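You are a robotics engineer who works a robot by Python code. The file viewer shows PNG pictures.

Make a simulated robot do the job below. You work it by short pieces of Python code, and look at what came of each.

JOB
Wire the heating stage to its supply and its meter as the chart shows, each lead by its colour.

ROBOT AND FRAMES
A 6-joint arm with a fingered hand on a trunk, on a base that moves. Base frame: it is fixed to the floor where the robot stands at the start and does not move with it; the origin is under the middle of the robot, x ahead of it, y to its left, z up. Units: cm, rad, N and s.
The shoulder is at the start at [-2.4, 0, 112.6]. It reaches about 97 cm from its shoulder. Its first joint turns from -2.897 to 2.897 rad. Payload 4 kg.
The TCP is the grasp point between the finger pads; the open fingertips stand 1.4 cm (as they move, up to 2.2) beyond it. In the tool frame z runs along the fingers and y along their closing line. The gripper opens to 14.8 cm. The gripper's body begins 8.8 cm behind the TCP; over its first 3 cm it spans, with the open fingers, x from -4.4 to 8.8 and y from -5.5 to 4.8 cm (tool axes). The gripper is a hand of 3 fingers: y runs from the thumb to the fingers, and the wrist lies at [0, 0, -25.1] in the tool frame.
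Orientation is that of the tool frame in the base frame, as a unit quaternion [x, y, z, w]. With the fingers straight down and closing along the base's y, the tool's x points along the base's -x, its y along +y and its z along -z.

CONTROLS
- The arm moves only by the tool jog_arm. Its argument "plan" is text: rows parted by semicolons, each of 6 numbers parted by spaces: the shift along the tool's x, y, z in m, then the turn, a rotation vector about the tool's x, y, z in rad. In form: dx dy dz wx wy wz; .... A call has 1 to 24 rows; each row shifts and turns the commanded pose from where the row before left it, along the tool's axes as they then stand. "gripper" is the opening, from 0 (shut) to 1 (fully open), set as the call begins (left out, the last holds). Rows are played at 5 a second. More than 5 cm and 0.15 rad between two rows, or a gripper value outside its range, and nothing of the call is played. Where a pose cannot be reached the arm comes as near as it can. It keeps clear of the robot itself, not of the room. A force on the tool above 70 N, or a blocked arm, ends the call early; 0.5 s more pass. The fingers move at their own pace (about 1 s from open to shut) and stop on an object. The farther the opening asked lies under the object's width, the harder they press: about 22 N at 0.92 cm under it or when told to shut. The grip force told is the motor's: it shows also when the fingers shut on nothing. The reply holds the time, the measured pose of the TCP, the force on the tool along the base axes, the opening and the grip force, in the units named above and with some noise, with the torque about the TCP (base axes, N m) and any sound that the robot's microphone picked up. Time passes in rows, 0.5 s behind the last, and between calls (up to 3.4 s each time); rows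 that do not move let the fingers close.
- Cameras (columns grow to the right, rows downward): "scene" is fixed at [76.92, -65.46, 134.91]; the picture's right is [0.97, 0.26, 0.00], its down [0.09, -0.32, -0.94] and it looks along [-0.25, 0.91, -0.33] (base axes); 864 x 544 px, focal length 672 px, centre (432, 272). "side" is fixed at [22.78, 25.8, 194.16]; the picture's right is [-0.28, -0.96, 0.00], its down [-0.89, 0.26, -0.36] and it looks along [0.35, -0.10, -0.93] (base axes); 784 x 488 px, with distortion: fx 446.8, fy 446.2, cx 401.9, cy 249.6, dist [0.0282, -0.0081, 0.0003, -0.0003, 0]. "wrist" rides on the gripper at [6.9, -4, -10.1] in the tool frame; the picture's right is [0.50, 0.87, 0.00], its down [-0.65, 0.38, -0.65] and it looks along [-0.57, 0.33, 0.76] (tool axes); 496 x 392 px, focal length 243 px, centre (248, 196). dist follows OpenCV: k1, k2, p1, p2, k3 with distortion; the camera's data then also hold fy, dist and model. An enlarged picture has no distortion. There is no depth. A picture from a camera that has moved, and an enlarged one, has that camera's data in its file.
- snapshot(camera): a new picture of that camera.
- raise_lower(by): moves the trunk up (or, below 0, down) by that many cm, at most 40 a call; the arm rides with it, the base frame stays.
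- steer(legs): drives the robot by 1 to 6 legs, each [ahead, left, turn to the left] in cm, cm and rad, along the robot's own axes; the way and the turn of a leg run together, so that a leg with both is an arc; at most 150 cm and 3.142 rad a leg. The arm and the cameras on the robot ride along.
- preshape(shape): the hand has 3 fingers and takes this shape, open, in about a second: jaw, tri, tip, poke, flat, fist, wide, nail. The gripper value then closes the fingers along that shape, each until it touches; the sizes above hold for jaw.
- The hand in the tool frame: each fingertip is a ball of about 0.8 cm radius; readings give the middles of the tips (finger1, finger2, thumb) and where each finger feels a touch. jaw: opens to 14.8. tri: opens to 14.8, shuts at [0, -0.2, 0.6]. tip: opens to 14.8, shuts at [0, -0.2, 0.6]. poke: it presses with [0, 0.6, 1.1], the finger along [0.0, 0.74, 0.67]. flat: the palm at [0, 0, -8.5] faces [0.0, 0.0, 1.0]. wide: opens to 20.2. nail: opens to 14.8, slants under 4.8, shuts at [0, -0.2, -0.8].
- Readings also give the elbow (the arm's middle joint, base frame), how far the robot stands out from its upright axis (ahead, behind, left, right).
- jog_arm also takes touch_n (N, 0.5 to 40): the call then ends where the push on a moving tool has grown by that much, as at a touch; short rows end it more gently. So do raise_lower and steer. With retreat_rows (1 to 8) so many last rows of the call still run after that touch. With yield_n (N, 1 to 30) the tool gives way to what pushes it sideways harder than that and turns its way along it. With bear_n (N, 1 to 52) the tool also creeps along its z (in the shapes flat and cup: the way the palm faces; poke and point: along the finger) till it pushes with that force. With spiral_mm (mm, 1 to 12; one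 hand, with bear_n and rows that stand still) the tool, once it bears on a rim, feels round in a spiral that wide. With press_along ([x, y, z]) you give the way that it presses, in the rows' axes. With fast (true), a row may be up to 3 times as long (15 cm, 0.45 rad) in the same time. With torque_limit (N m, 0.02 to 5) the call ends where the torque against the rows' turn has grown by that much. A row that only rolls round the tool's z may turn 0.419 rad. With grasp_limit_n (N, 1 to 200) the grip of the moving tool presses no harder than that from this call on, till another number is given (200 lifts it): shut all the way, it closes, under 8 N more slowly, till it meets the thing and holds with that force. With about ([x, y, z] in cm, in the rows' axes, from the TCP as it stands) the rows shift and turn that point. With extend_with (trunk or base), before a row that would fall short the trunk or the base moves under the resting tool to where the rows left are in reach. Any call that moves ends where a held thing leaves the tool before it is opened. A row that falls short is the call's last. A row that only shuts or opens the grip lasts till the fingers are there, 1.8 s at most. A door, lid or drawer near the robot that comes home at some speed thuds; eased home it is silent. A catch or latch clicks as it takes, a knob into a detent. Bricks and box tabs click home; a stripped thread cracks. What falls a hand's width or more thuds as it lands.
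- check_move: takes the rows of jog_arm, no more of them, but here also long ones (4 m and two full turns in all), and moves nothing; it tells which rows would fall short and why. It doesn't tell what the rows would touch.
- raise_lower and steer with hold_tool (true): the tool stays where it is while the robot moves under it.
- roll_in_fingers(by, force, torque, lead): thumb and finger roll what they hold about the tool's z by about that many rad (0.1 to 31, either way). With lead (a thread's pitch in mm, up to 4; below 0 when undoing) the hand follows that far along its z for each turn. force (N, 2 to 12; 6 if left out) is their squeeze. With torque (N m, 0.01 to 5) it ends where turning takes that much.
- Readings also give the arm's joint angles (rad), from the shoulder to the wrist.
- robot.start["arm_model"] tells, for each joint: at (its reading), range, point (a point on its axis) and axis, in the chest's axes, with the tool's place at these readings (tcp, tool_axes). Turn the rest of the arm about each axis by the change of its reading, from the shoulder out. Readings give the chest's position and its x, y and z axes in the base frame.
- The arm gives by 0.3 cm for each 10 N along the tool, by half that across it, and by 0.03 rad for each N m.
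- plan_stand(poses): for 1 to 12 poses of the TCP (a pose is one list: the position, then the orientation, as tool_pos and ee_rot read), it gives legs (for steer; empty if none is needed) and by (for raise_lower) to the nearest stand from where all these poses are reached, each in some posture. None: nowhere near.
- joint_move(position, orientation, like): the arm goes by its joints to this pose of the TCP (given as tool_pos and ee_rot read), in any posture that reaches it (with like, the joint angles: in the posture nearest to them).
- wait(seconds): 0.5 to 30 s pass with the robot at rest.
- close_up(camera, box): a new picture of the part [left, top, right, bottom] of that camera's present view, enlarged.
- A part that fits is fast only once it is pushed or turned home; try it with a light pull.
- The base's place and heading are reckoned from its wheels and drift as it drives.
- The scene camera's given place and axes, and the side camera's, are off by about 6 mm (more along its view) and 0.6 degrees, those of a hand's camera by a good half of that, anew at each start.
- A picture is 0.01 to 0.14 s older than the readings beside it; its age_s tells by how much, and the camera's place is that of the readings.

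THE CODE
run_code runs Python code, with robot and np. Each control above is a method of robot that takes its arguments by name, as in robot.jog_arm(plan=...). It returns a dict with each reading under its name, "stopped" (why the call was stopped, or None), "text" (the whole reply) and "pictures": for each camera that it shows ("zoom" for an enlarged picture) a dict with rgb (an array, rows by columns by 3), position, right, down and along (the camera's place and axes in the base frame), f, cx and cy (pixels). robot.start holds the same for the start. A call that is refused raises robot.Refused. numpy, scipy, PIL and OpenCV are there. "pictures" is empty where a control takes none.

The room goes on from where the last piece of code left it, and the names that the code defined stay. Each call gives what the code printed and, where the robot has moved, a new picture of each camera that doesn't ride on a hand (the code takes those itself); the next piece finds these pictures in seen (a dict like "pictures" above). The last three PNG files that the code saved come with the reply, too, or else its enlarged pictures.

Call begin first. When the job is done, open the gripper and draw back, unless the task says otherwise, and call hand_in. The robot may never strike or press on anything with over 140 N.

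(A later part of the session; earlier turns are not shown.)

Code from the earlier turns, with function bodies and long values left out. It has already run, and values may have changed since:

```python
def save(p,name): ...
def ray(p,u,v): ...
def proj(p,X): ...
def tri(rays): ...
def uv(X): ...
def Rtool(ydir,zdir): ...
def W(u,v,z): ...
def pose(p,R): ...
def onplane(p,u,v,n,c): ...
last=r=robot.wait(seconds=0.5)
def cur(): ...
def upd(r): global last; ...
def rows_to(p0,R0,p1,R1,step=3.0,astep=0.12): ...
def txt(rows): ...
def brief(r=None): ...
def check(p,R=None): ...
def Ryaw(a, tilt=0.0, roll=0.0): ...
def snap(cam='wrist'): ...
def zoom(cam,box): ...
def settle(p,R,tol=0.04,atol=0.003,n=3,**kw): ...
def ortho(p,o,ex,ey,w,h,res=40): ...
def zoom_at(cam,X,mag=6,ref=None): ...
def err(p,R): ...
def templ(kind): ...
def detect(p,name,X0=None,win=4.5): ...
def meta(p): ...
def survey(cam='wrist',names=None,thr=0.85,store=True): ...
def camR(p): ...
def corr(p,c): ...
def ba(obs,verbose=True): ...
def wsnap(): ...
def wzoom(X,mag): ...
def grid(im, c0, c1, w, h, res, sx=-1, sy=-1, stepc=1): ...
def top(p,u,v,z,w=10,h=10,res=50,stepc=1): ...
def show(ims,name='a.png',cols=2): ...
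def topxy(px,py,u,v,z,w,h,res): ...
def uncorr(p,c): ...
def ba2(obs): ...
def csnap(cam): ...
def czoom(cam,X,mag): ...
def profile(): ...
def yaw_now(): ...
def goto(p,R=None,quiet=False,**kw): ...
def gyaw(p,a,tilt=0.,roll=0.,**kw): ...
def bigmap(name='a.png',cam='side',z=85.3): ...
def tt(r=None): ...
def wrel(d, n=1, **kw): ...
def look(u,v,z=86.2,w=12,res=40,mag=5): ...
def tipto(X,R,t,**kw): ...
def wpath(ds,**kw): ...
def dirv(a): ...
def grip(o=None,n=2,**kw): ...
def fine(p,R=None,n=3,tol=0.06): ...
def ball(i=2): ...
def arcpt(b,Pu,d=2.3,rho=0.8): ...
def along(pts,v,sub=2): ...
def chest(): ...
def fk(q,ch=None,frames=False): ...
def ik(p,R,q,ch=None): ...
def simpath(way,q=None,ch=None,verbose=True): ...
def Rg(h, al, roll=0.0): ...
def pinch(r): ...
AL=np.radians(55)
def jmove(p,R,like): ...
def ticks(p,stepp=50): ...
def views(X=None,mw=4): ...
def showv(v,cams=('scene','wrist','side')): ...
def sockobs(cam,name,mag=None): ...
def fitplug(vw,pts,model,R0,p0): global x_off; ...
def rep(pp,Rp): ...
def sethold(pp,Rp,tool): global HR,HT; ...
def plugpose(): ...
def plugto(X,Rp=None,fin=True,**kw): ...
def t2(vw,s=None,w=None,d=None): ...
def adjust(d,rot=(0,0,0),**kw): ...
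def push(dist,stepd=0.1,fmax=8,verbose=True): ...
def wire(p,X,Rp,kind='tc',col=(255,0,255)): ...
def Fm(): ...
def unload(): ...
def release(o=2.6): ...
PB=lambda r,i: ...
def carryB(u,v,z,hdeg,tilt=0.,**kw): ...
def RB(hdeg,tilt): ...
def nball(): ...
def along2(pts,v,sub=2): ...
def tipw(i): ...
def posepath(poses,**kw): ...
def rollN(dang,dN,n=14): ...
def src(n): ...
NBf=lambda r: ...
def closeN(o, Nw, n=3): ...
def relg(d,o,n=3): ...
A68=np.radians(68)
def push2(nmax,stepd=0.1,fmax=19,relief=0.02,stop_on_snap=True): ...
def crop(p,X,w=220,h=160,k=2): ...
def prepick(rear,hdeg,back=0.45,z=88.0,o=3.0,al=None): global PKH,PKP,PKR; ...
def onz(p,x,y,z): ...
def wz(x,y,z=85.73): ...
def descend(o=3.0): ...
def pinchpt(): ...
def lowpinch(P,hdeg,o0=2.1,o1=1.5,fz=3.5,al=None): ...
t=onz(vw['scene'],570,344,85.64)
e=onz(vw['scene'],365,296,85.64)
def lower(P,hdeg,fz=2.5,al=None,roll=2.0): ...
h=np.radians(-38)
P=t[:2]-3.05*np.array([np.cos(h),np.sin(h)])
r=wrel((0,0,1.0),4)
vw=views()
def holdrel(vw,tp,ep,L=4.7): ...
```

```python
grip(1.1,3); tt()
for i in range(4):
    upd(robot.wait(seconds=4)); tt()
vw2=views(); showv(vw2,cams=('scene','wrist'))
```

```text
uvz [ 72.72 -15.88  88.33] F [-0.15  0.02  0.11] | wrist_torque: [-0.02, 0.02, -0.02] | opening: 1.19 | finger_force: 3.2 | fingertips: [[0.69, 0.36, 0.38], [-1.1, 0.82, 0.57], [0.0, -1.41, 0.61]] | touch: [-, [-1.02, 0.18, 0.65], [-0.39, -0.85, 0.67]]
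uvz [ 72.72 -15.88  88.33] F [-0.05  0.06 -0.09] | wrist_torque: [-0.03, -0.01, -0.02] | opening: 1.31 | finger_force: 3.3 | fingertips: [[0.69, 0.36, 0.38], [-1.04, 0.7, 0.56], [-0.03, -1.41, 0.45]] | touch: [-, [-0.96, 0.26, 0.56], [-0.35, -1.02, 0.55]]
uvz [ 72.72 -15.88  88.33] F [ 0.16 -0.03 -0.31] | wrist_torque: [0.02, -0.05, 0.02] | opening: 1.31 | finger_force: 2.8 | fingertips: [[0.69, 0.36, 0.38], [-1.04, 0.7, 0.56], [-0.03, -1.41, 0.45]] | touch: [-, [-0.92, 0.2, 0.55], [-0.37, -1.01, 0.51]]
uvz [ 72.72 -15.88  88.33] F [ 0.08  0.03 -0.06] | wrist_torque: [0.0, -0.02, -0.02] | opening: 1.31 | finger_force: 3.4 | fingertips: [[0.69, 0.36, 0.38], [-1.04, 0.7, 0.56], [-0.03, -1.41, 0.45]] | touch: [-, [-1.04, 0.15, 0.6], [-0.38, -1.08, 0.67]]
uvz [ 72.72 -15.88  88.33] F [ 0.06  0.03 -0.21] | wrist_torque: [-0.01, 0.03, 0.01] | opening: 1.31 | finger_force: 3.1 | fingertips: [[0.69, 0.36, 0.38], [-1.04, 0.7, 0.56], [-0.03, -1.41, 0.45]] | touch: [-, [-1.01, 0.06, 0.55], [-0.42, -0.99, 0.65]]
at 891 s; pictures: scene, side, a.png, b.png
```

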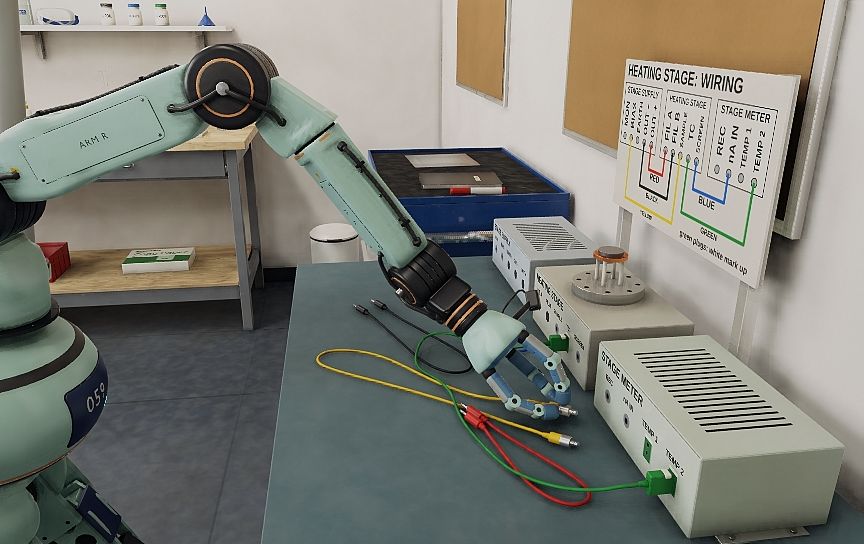

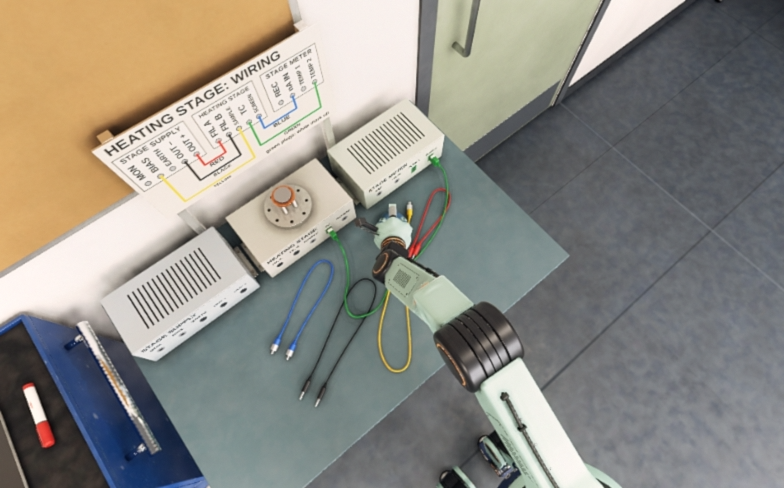

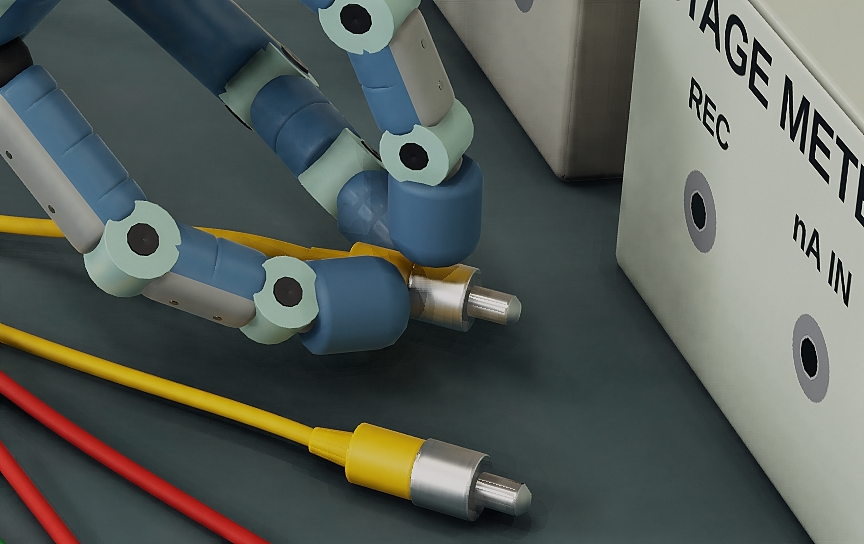

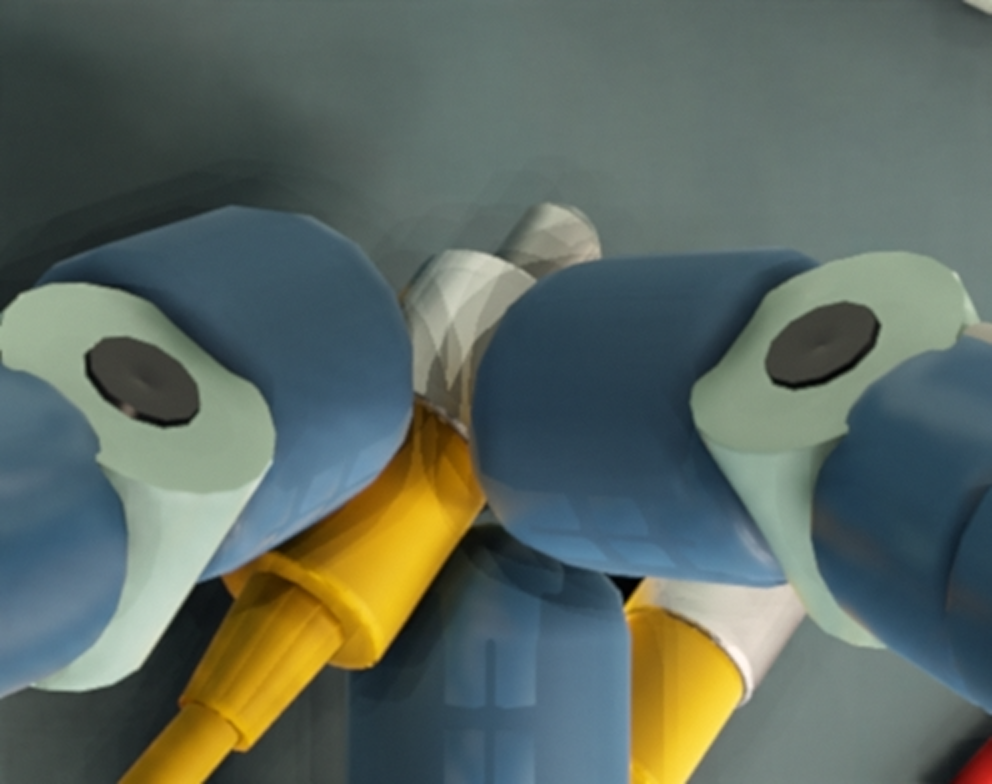

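```python
grip(0.78,3); tt()
for i in range(2):
    upd(robot.wait(seconds=4)); tt()
vw2=views(); showv(vw2,cams=('scene','wrist'))
```

```text
uvz [ 72.72 -15.88  88.33] F [ 0.1  -0.01 -0.3 ] | wrist_torque: [0.01, 0.01, 0.01] | opening: 1.13 | finger_force: 4.3 | fingertips: [[0.41, 0.3, 0.19], [-1.04, 0.81, 0.66], [-0.08, -1.33, 0.44]] | touch: [-, [-1.02, 0.11, 0.65], [-0.36, -0.92, 0.74]]
uvz [ 72.72 -15.88  88.33] F [-0.01  0.11 -0.13] | wrist_torque: [0.03, 0.0, 0.01] | opening: 1.2 | finger_force: 3.7 | fingertips: [[0.46, 0.2, 0.26], [-1.08, 0.81, 0.47], [-0.08, -1.33, 0.44]] | touch: [-, [-1.03, 0.16, 0.74], [-0.41, -0.89, 0.57]]
uvz [ 72.72 -15.88  88.33] F [-0.08  0.13 -0.14] | wrist_torque: [0.01, -0.02, -0.02] | opening: 1.21 | finger_force: 4.8 | fingertips: [[0.65, 0.3, 0.32], [-1.16, 0.67, 0.43], [0.06, -1.37, 0.47]] | touch: [-, [-1.07, 0.16, 0.72], [-0.38, -0.92, 0.73]]
at 900 s; pictures: scene, side, a.png, b.png
```

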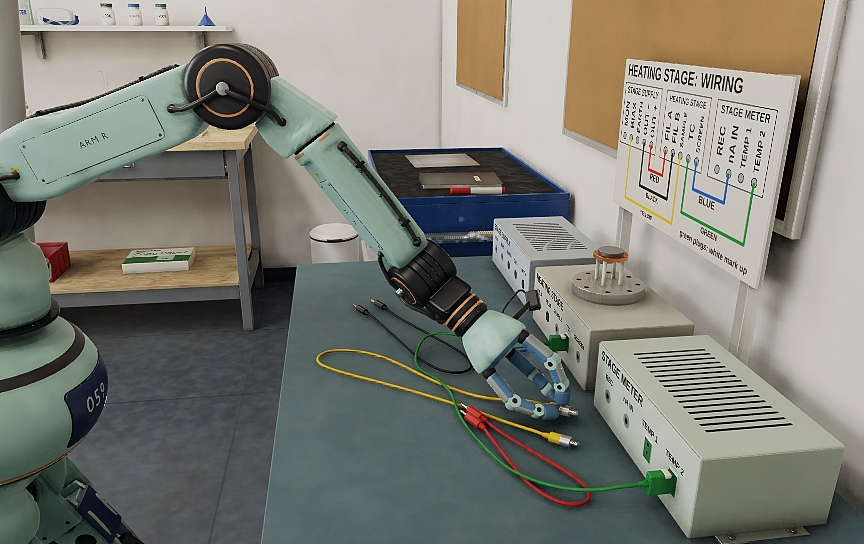

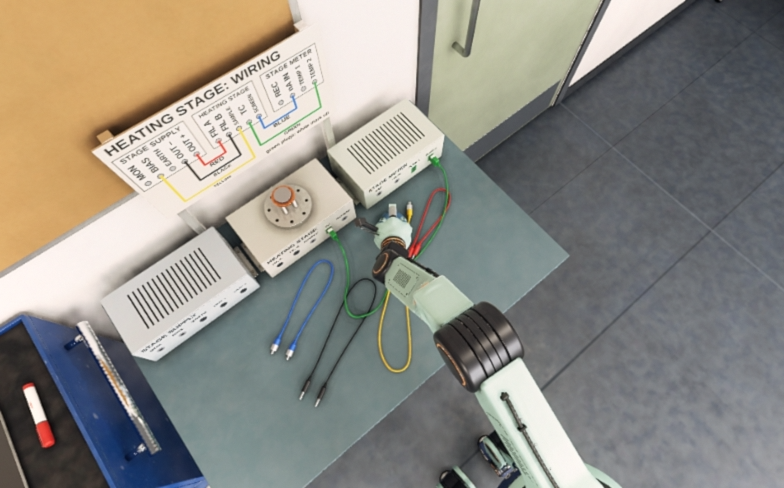

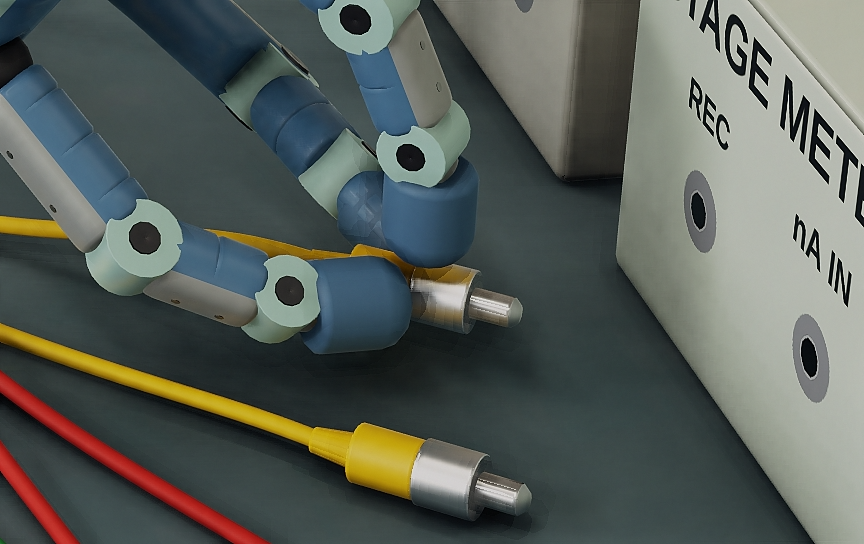

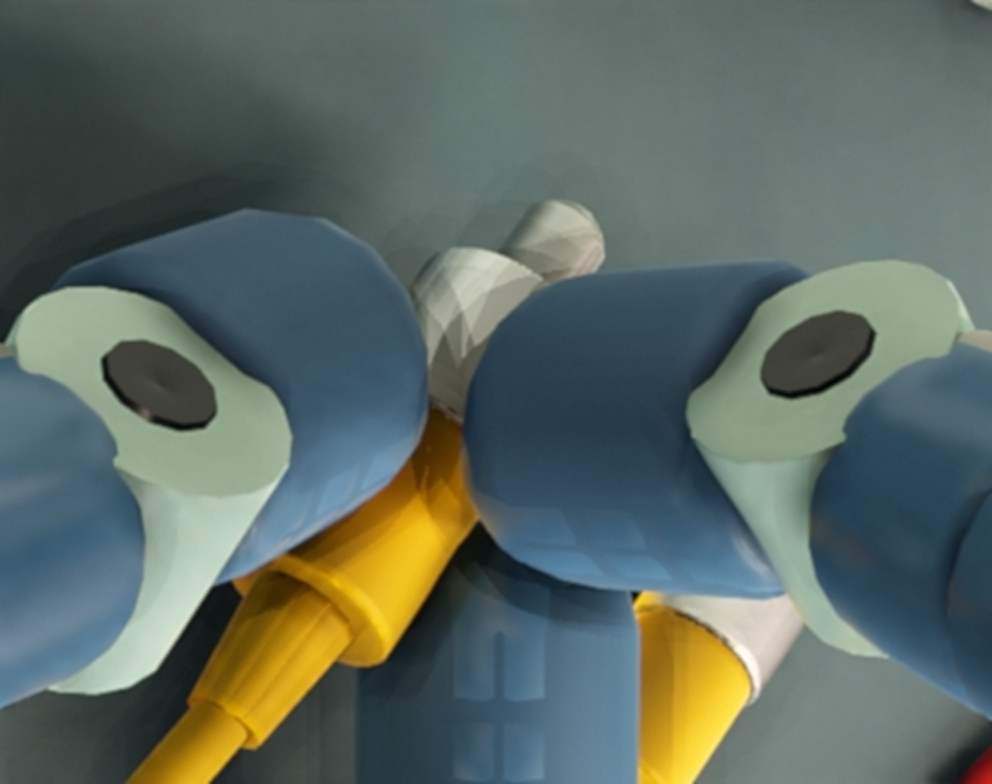

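```python
A60=np.radians(60)
way=[(W(67,-12,100),Rg(-0.5,A60)),(W(62,-6,118),Rg(-0.3,A60)),(W(58,2,135),Rg(-0.1,A68)),(W(56,12,148),Rg(0,np.radians(80)))]
simpath(way)
goto(*way[0],step=1.0,astep=0.06,touch_n=3); tt()
if not last['stopped']: goto(*way[1],step=1.0,astep=0.06,touch_n=3); tt()
```

```text
[ 67. -12. 100.] q [ 0.09  0.6   1.83  0.73 -0.53  0.61] maxstep 0.08 min|q6| 0.49 
[ 62.  -6. 118.] q [ 0.06  0.14  1.96  1.05 -0.23  0.14] maxstep 0.12 min|q6| 0.23 
[ 58.   2. 135.] q [-0.05 -0.16  1.9   2.14 -0.16 -1.05] maxstep 0.19 min|q6| 0.15 
[ 56.  12. 148.] q [-0.32 -0.23  1.76  1.87 -0.33 -0.82] maxstep 0.05 min|q6| 0.18 
uvz [ 67.05 -11.93  99.97] F(uvz) [-0.42  0.29  0.  ] open 1.15 ff 3.9 stop None
uvz [ 67.05 -11.93  99.97] F [-0.42  0.29  0.  ] | wrist_torque: [0.0, 0.02, -0.03] | opening: 1.15 | finger_force: 3.9 | fingertips: [[0.52, 0.24, 0.3], [-1.16, 0.67, 0.43], [0.07, -1.27, 0.49]] | touch: [-, [-1.05, 0.25, 0.64], [-0.39, -0.93, 0.7]]
uvz [ 62.01  -6.11 118.18] F(uvz) [-1.    0.21  0.3 ] open 1.16 ff 4.1 stop None
uvz [ 62.01  -6.11 118.18] F [-1.    0.21  0.3 ] | wrist_torque: [-0.02, -0.01, -0.01] | opening: 1.16 | finger_force: 4.1 | fingertips: [[0.52, 0.24, 0.3], [-1.16, 0.67, 0.43], [0.07, -1.27, 0.49]] | touch: [-, [-1.03, 0.11, 0.77], [-0.38, -0.86, 0.8]]
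at 914 s; pictures: scene, side
```

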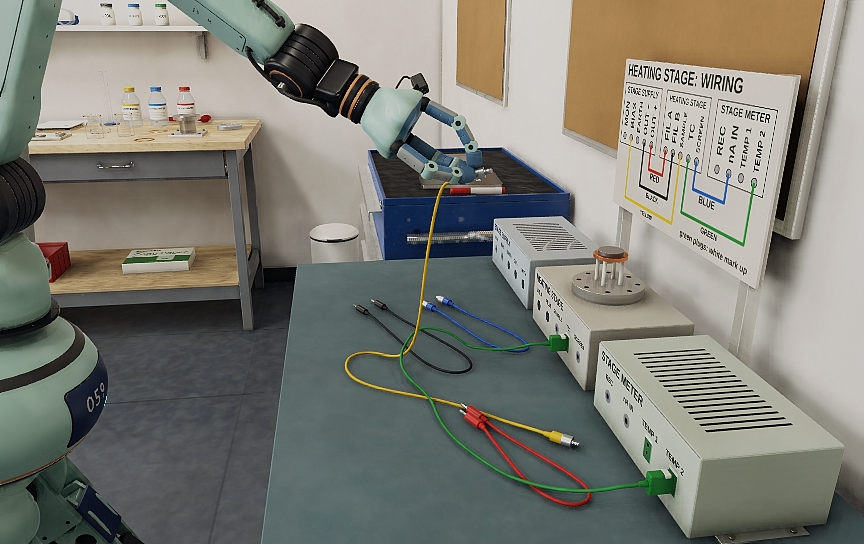

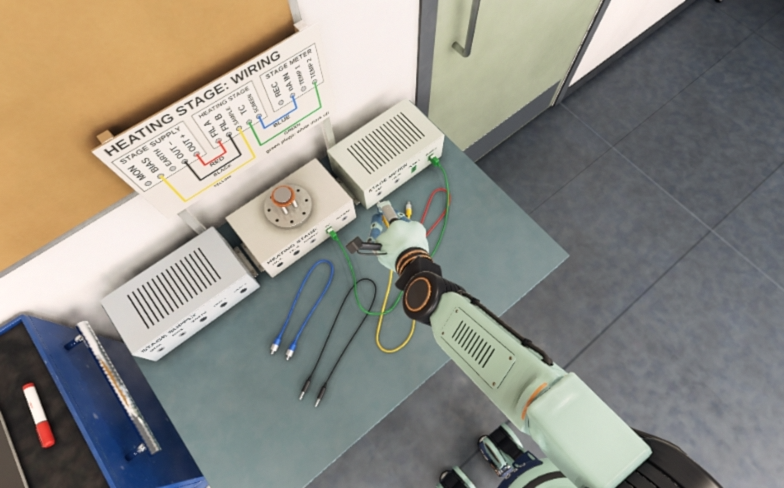

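```python
way=[(W(63,-4,128),Rg(-0.15,np.radians(82))),(W(63,-2,140),Rg(0,np.radians(98))),(W(63,0,150),Rg(0,np.radians(108)))]
simpath(way)
goto(*way[0],step=1.0,astep=0.06,touch_n=3); tt()
if not last['stopped']: goto(*way[1],step=1.0,astep=0.06,touch_n=3); tt()
```

```text
[ 63.  -4. 128.] q [ 0.08  0.06  2.04  0.13 -0.52  0.95] maxstep 0.30 min|q6| 0.27 
[ 63.  -2. 140.] q [ 0.13  0.    1.96 -0.21 -0.67  1.25] maxstep 0.07 min|q6| 0.54 
[ 63.   0. 150.] q [ 0.07 -0.03  1.82 -0.12 -0.66  1.17] maxstep 0.03 min|q6| 0.66 
uvz [ 63.04  -3.85 127.77] F(uvz) [-0.21 -0.24 -0.6 ] open 1.09 ff 3.0 stop None
uvz [ 63.04  -3.85 127.77] F [-0.21 -0.24 -0.6 ] | wrist_torque: [0.01, 0.0, 0.01] | opening: 1.09 | finger_force: 3.0 | fingertips: [[0.63, 0.23, 0.26], [-1.01, 0.7, 0.67], [0.07, -1.27, 0.49]] | touch: [-, [-0.87, 0.11, 0.75], [-0.41, -0.88, 0.7]]
uvz [ 62.76  -2.22 138.24] F(uvz) [-0.84 -0.18 -0.6 ] open 0.86 ff 4.7 stop stopped in row 12: the held thing left the tool; the commanded pose is now the measured one
uvz [ 62.76  -2.22 138.24] F [-0.84 -0.18 -0.6 ] | wrist_torque: [-0.02, -0.03, 0.0] | opening: 0.86 | finger_force: 4.7 | fingertips: [[0.54, 0.26, 0.41], [-0.74, 0.46, 0.35], [-0.01, -0.88, 0.39]] | heard: thud | stopped in row 12: the held thing left the tool; the commanded pose is now the measured one
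at 924 s; pictures: scene, side
```

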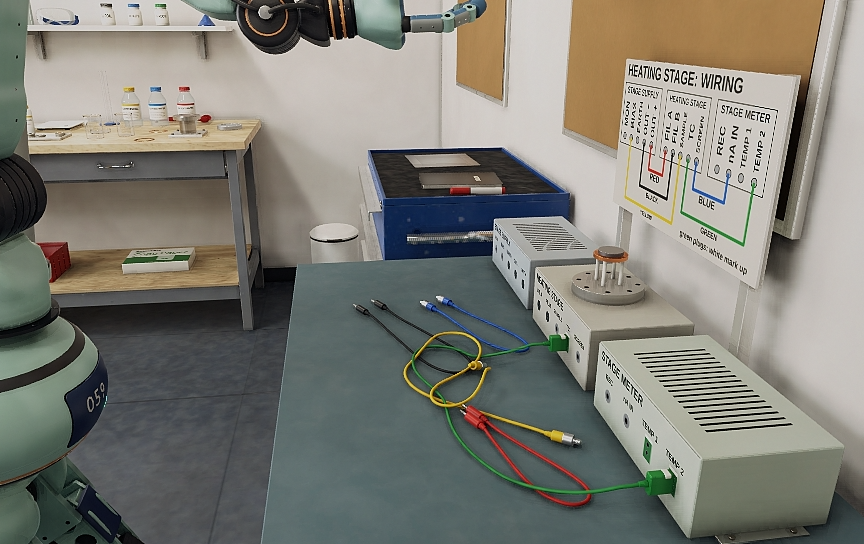

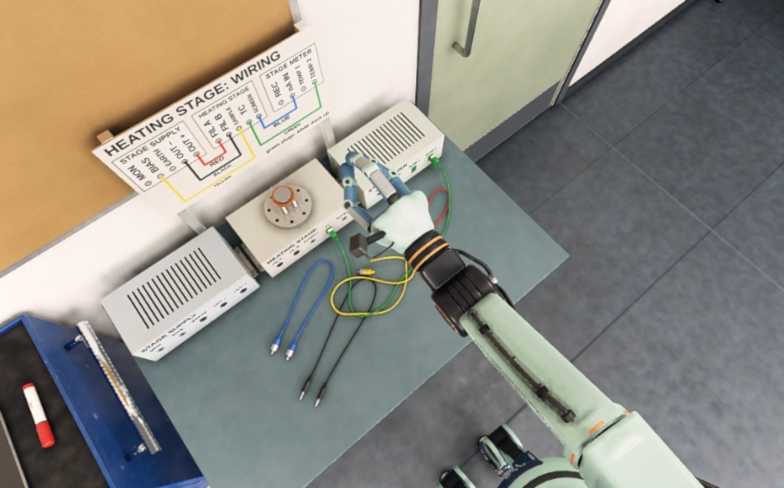

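```python
grip(3.0,3)
way=[(W(58,-22,128),Rg(-0.5,np.radians(82)))]
simpath(way); goto(*way[0],step=3)
bigmap('a.png')
ps=czoom('scene',W(60,-3,86),4); pd=czoom('side',W(60,-3,86),4)
show([ps],'b.png'); show([top(pd,61,-2,85.5,40,30,25,stepc=5)],'c.png')
```

```text
[ 58. -22. 128.] q [ 0.35  0.07  2.05  0.29 -0.53  0.86] maxstep 0.05 min|q6| 0.53 
uvz [ 58.03 -21.87 127.78] F(uvz) [-0.41 -0.7   0.1 ] open 3.0 ff 0.0 stop None
at 931 s; pictures: scene, side, a.png, b.png, c.png
```

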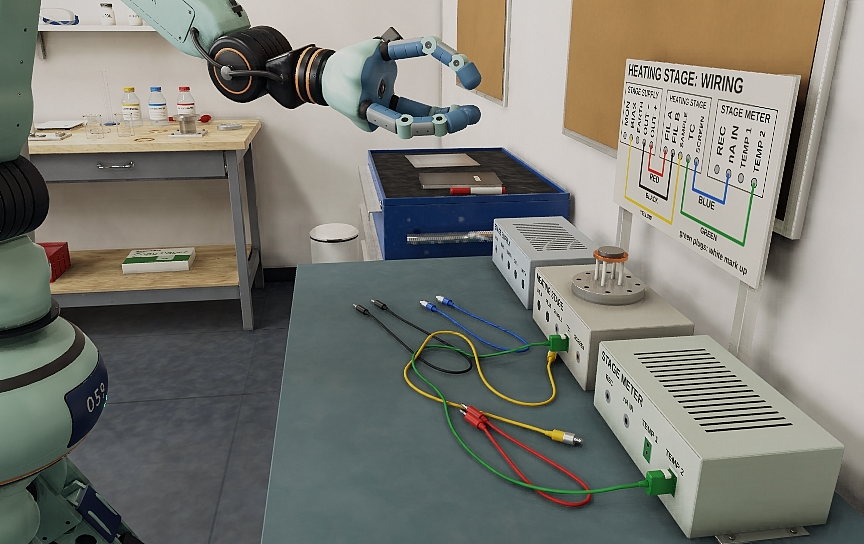

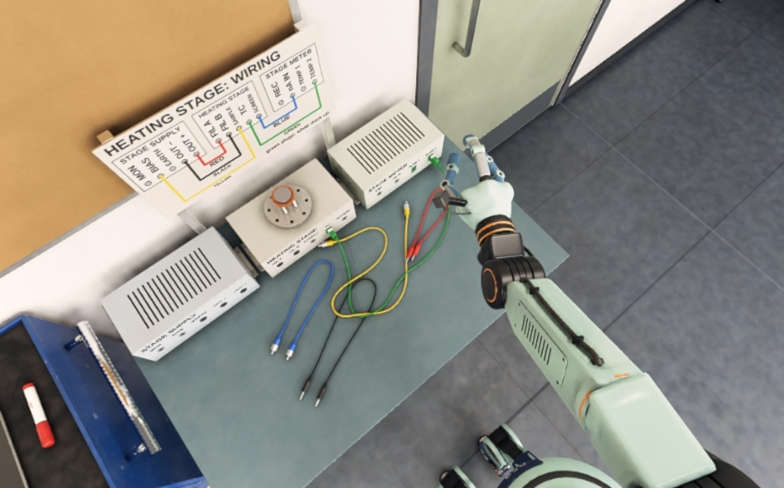

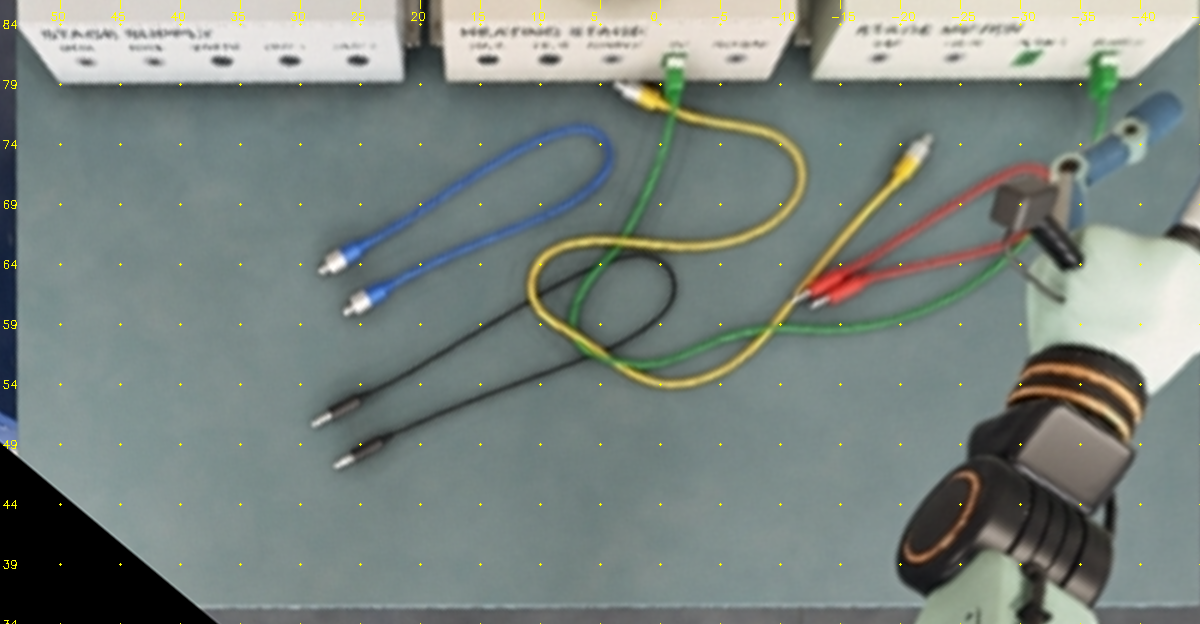

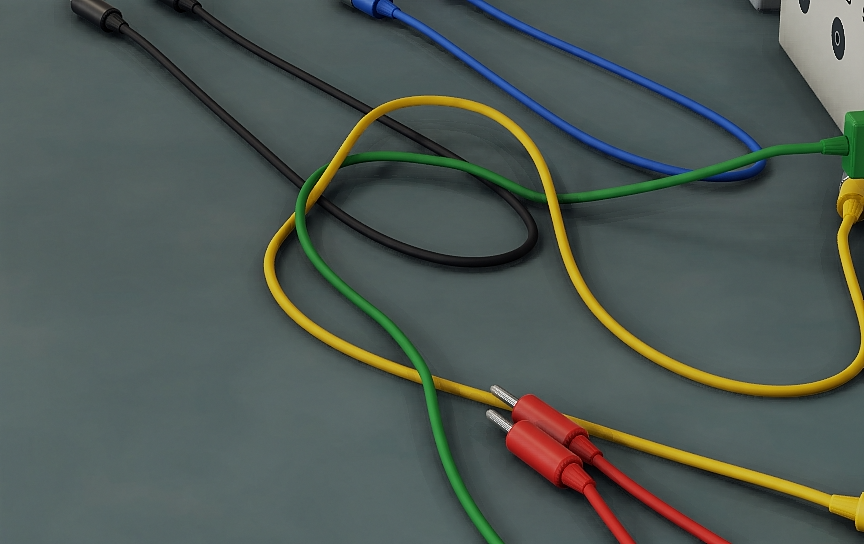

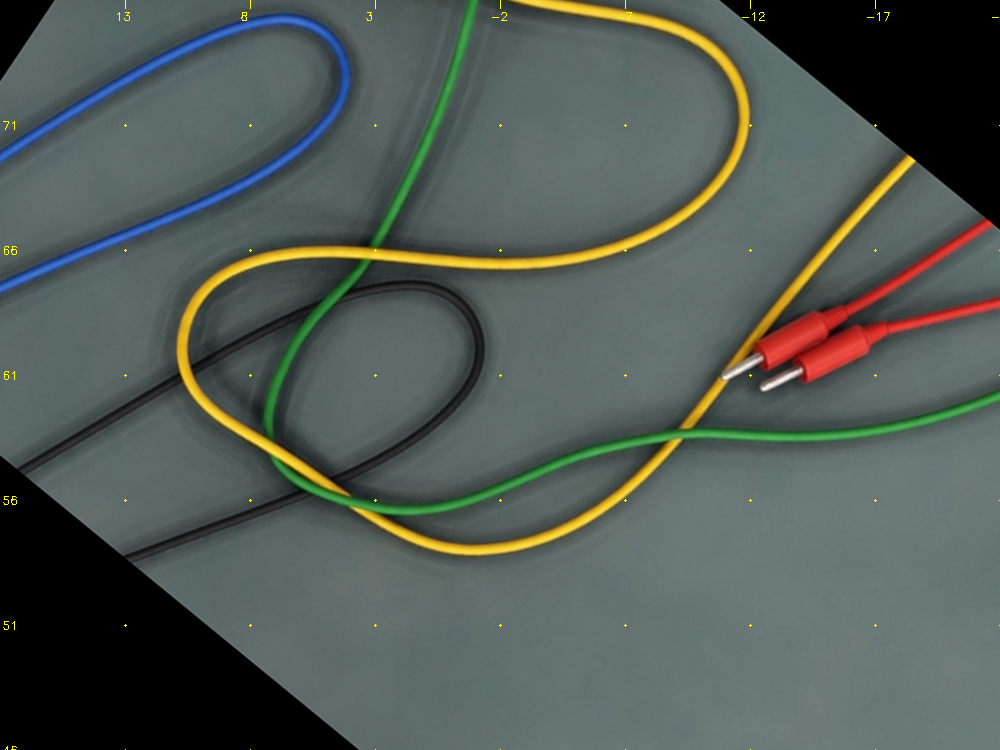

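```python
A45=np.radians(45)
R=Rg(np.radians(-10),A45)
way=[(W(62,-12,110),Rg(-0.3,A68)),(W(68,-8,96),Rg(-0.2,AL)),(W(75,-7.5,91),R),(W(77,-7.5,87),R),(W(64,-9,87),R)]
simpath(way)
grip(0.6,3)
goto(*way[0],step=3); goto(*way[1],step=2); goto(*way[2],step=1)
print([tipw(i) for i in range(3)])
vw=views(W(76.5,-4,86.5)); showv(vw)
```

```text
[ 62. -12. 110.] q [ 0.19  0.32  2.09  0.16 -0.58  0.97] maxstep 0.03 min|q6| 0.54 
[68. -8. 96.] q [ 0.13  0.65  1.82  0.11 -0.41  1.  ] maxstep 0.05 min|q6| 0.41 
[75.  -7.5 91. ] q [ 0.12  0.86  1.4   0.85 -0.04  0.25] maxstep 0.61 min|q6| 0.04 
[77.  -7.5 87. ] q [ 0.11  0.98  1.28  1.02 -0.04  0.08] maxstep 0.13 min|q6| 0.04 
[64. -9. 87.] q [ 0.17  0.76  1.83 -0.05 -0.35  1.11] maxstep 0.73 min|q6| 0.08 
uvz [ 62.38 -12.21 109.86] F(uvz) [0.46 0.56 0.3 ] open 0.45 ff 0.0 stop None
uvz [67.66 -8.19 96.28] F(uvz) [0.33 0.51 0.1 ] open 0.45 ff 0.0 stop None
uvz [74.88 -7.22 91.04] F(uvz) [-0.45 -0.03 -0.7 ] open 0.45 ff 0.1 stop None
[array([76.16, -7.47, 91.41]), array([74.71, -8.14, 90.17]), array([75.15, -6.26, 90.2 ])]
at 939 s; pictures: scene, side, a.png, b.png, c.png
```

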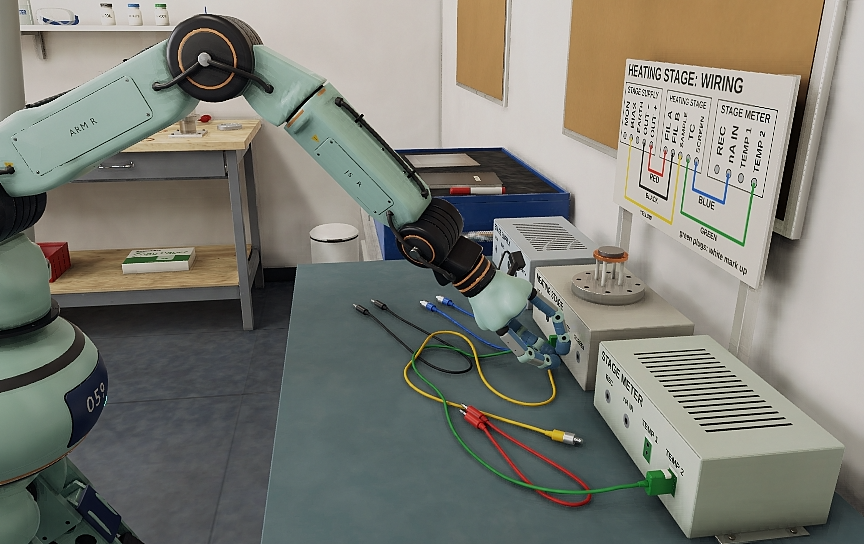

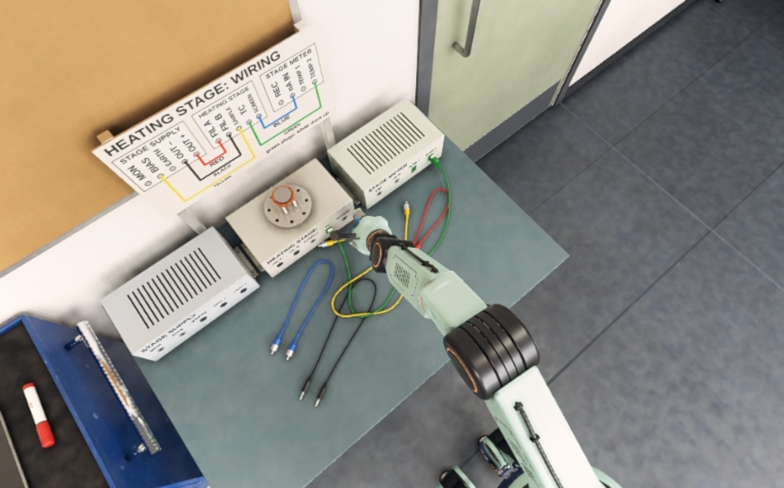

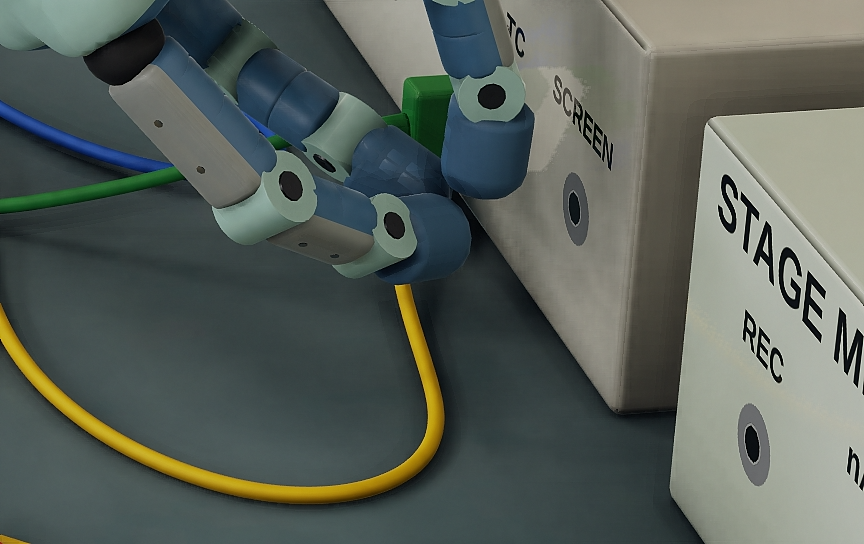

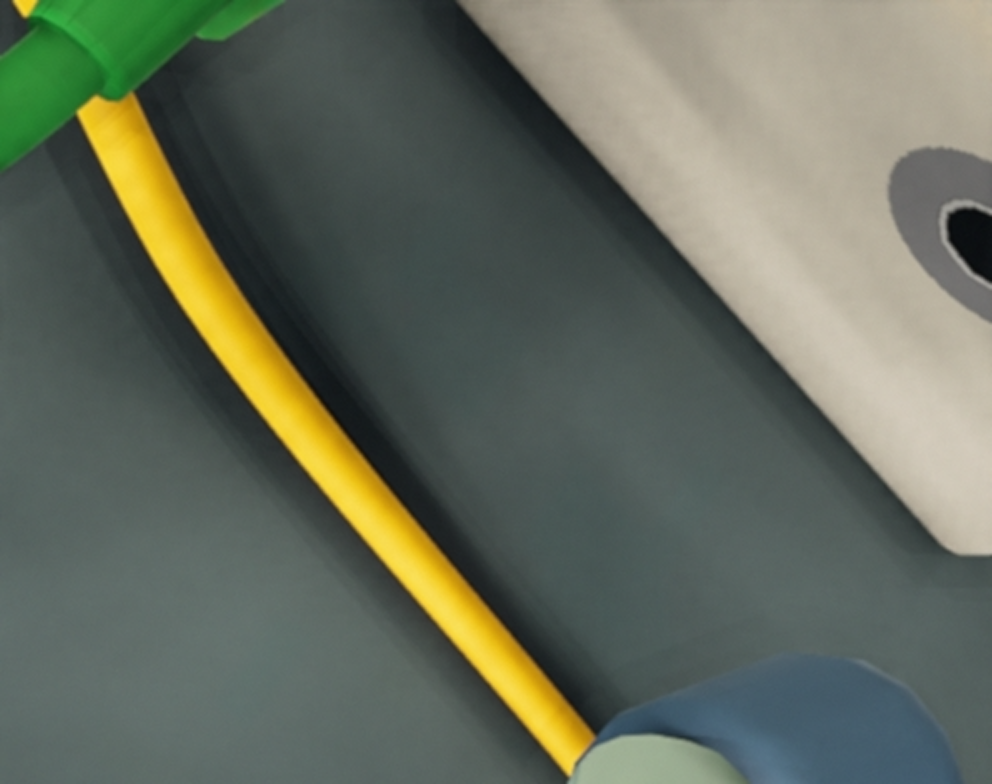

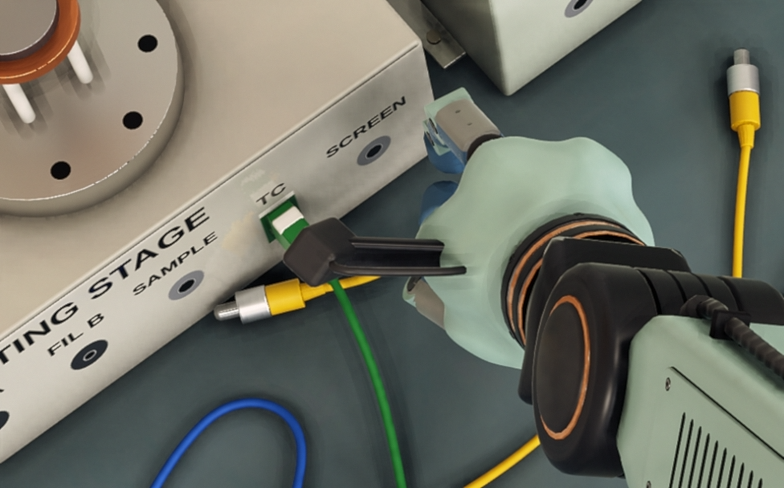

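```python
R=Rg(np.radians(-20),np.radians(50))
simpath([(W(75,-7.5,91),R),(W(77,-7.5,87),R),(W(64,-9,87),R)])
goto(W(75,-7.3,90.5),R,step=1,astep=0.03)
pt=pinchpt()
tipto(W(77.0,-7.3,87.0),R,pt,step=0.5,touch_n=3)
tipto(W(77.0,-7.3,85.8),R,pt,step=0.12,touch_n=2)
tt(); print([tipw(i) for i in range(3)])
wrel((0,0,0.05),1)
p0,R0=cur()
goto(p0+W(-5,-0.5,0),R0,step=0.5); tt()
vw=views(W(74,-5,86.5)); showv(vw,cams=('scene','side'))
```

```text
[75.  -7.5 91. ] q [ 0.06  0.87  1.44  1.   -0.25  0.25] maxstep 0.26 min|q6| 0.15 
[77.  -7.5 87. ] q [ 0.06  0.99  1.31  1.03 -0.25  0.23] maxstep 0.07 min|q6| 0.25 
[64. -9. 87.] q [ 0.11  0.78  1.86  0.37 -0.5   0.89] maxstep 0.20 min|q6| 0.28 
uvz [75.1  -7.51 90.53] F(uvz) [-0.51 -1.19 -0.7 ] open 0.45 ff 0.1 stop None
uvz [76.81 -7.23 87.8 ] F(uvz) [0.56 0.3  0.  ] open 0.45 ff 0.1 stop None
uvz [76.79 -7.38 86.68] F(uvz) [ 0.32 -0.03  0.  ] open 0.64 ff 0.0 stop stopped in row 10: the force on the tool changed by as much as was asked; the commanded pose now lies on the row's line, as far along as the tool got
uvz [76.79 -7.38 86.68] F [ 0.32 -0.03  0.  ] | wrist_torque: [-0.03, 0.01, 0.01] | opening: 0.64 | finger_force: 0.0 | fingertips: [[1.01, 0.62, 0.66], [-0.91, 0.6, 0.64], [-0.03, -1.11, 0.56]] | stopped in row 10: the force on the tool changed by as much as was asked; the commanded pose now lies on the row's line, as far along as the tool got
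[array([77.97, -7.84, 87.17]), array([76.63, -8.35, 85.89]), array([77.17, -6.51, 85.88])]
uvz [72.04 -7.77 86.94] F(uvz) [ 0.66 -0.5   0.6 ] open 0.54 ff 0.0 stop None
uvz [72.04 -7.77 86.94] F [ 0.66 -0.5   0.6 ] | wrist_torque: [0.0, -0.01, 0.01] | opening: 0.54 | finger_force: 0.0 | fingertips: [[1.01, 0.62, 0.66], [-0.93, 0.49, 0.51], [0.01, -1.15, 0.62]]
at 948 s; pictures: scene, side, a.png, b.png
```

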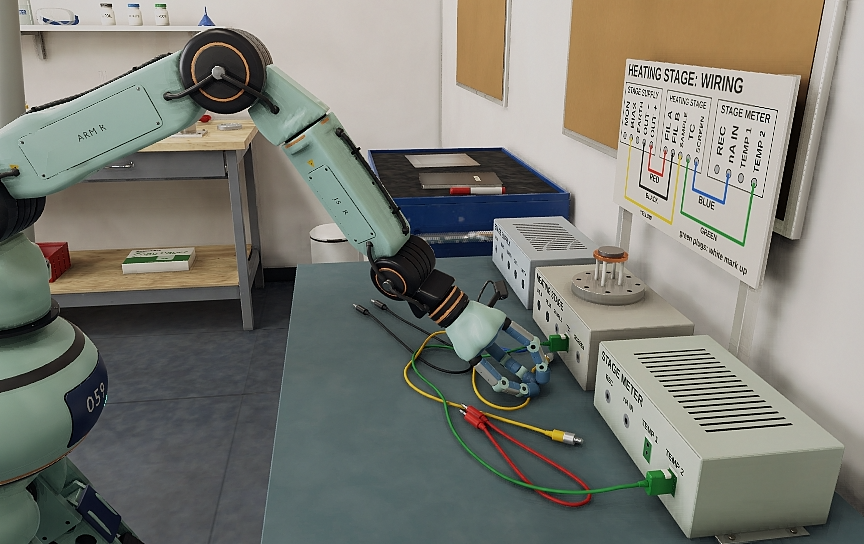

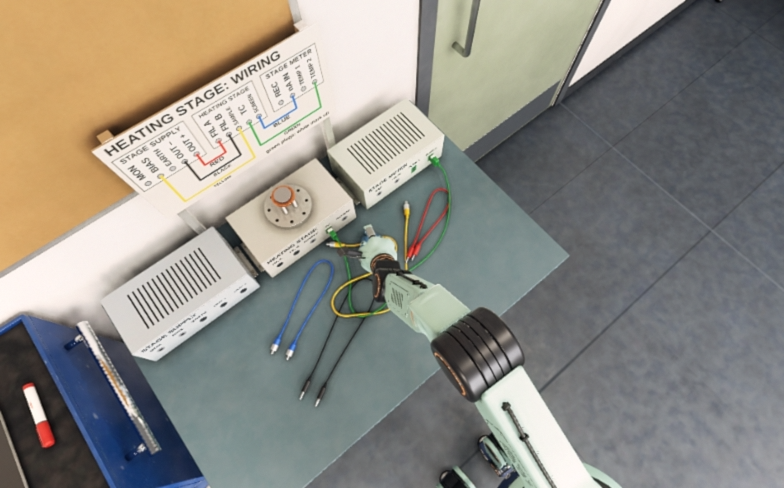

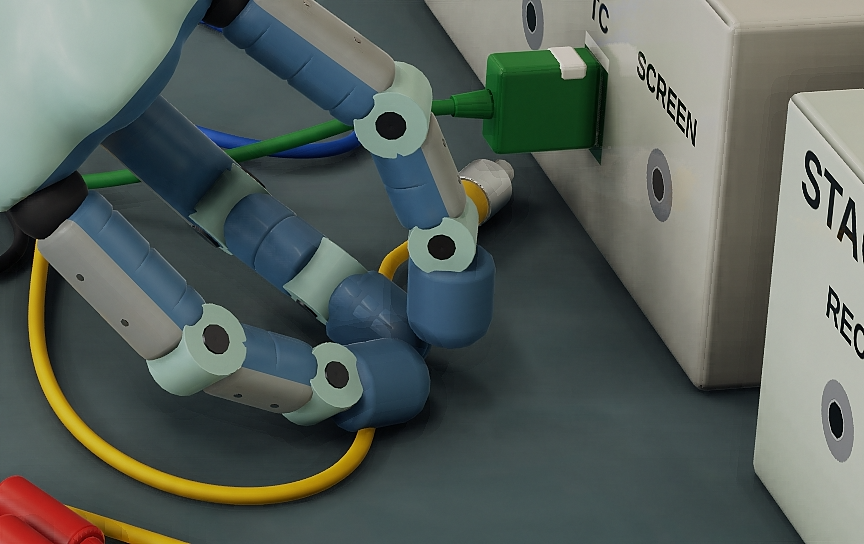

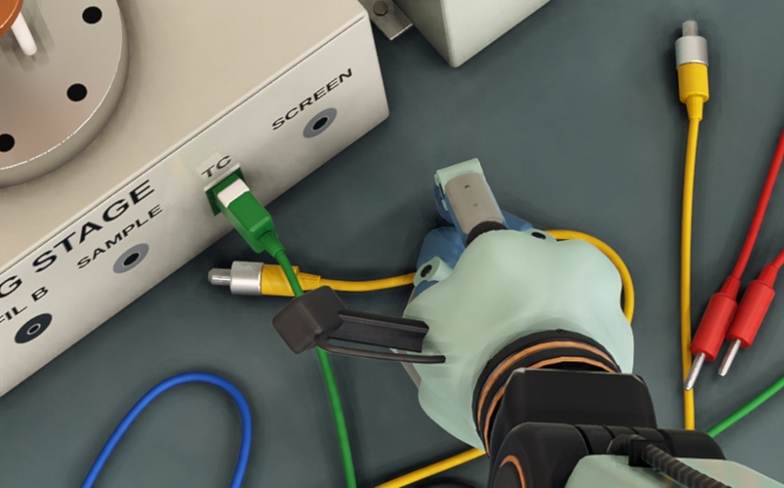

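```python
goto(p0+W(-14,-0.5,-0.05),R0,step=0.5); tt()
vw=views(W(68,-5,86.5)); showv(vw,cams=('scene','side'))
```

```text
uvz [62.82 -7.71 86.66] F(uvz) [2.48 0.46 5.3 ] open 0.63 ff 0.1 stop None
uvz [62.82 -7.71 86.66] F [2.48 0.46 5.3 ] | wrist_torque: [0.01, -0.02, 0.02] | opening: 0.63 | finger_force: 0.1 | fingertips: [[1.01, 0.62, 0.66], [-0.85, 0.62, 0.68], [0.02, -1.0, 0.62]] | touch: [-, -, [-0.47, -1.24, 1.5]]
at 953 s; pictures: scene, side, a.png, b.png
```

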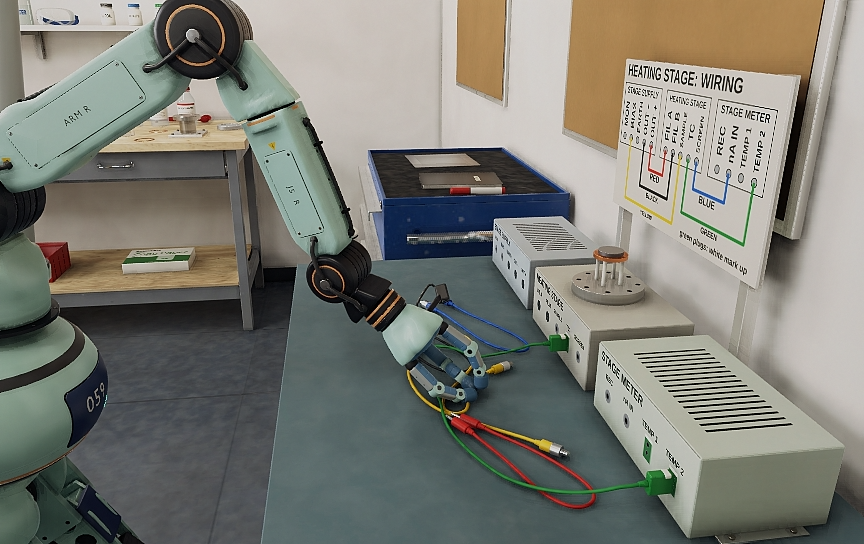

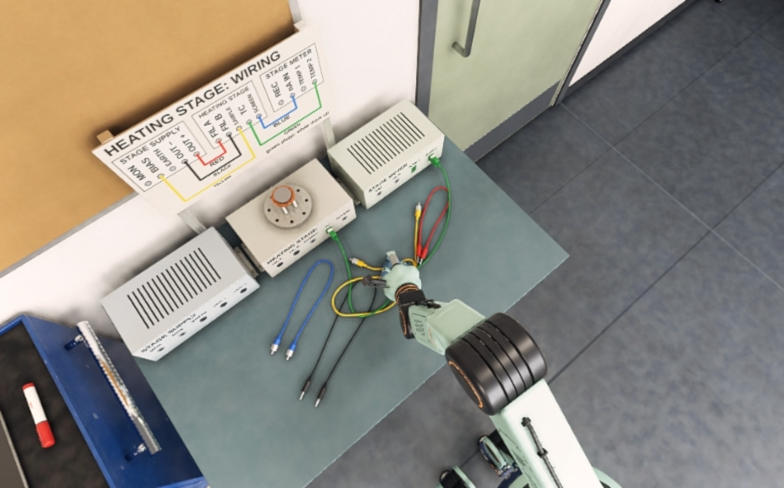

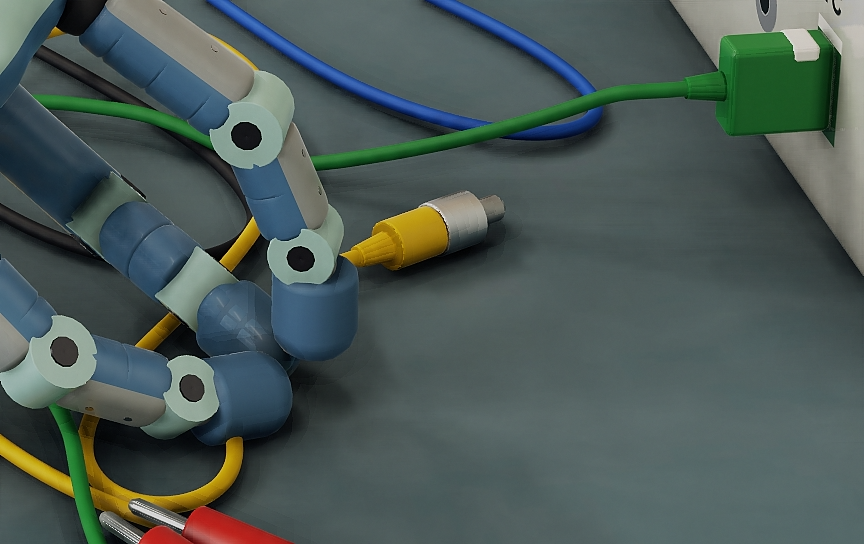

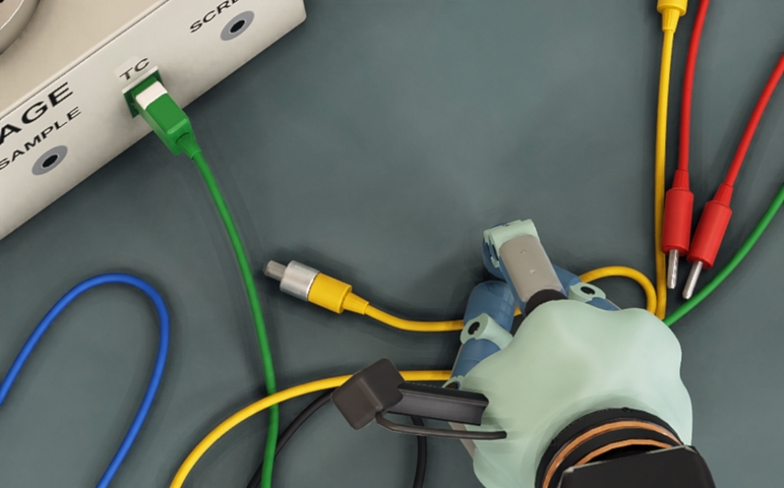

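```python
r=wrel((0.6,0,0.3),3); r=wrel((1.0,0,1.2),5); tt(r)
r=wrel((0,0,4),4); r=wrel((-6,-6,10),5); tt(r)
upd(robot.wait(seconds=4))
pd=czoom('side',W(66,-6,86),4); ps=czoom('scene',W(66,-10,86),4)
show([top(pd,66,-6,85.6,36,26,30,stepc=2)],'a.png'); show([ps],'b.png')
```

```text
uvz [64.28 -7.79 88.13] F [0.55 0.52 0.  ] | wrist_torque: [0.0, 0.01, 0.0] | opening: 0.65 | finger_force: 0.0 | fingertips: [[1.01, 0.62, 0.66], [-1.02, 0.57, 0.67], [-0.05, -1.11, 0.57]]
uvz [ 58.21 -13.83 101.68] F [ 0.72 -0.09  0.4 ] | wrist_torque: [0.01, -0.04, 0.02] | opening: 0.65 | finger_force: 0.1 | fingertips: [[1.01, 0.62, 0.66], [-1.02, 0.57, 0.67], [-0.05, -1.11, 0.57]]
at 962 s; pictures: scene, side, a.png, b.png
```

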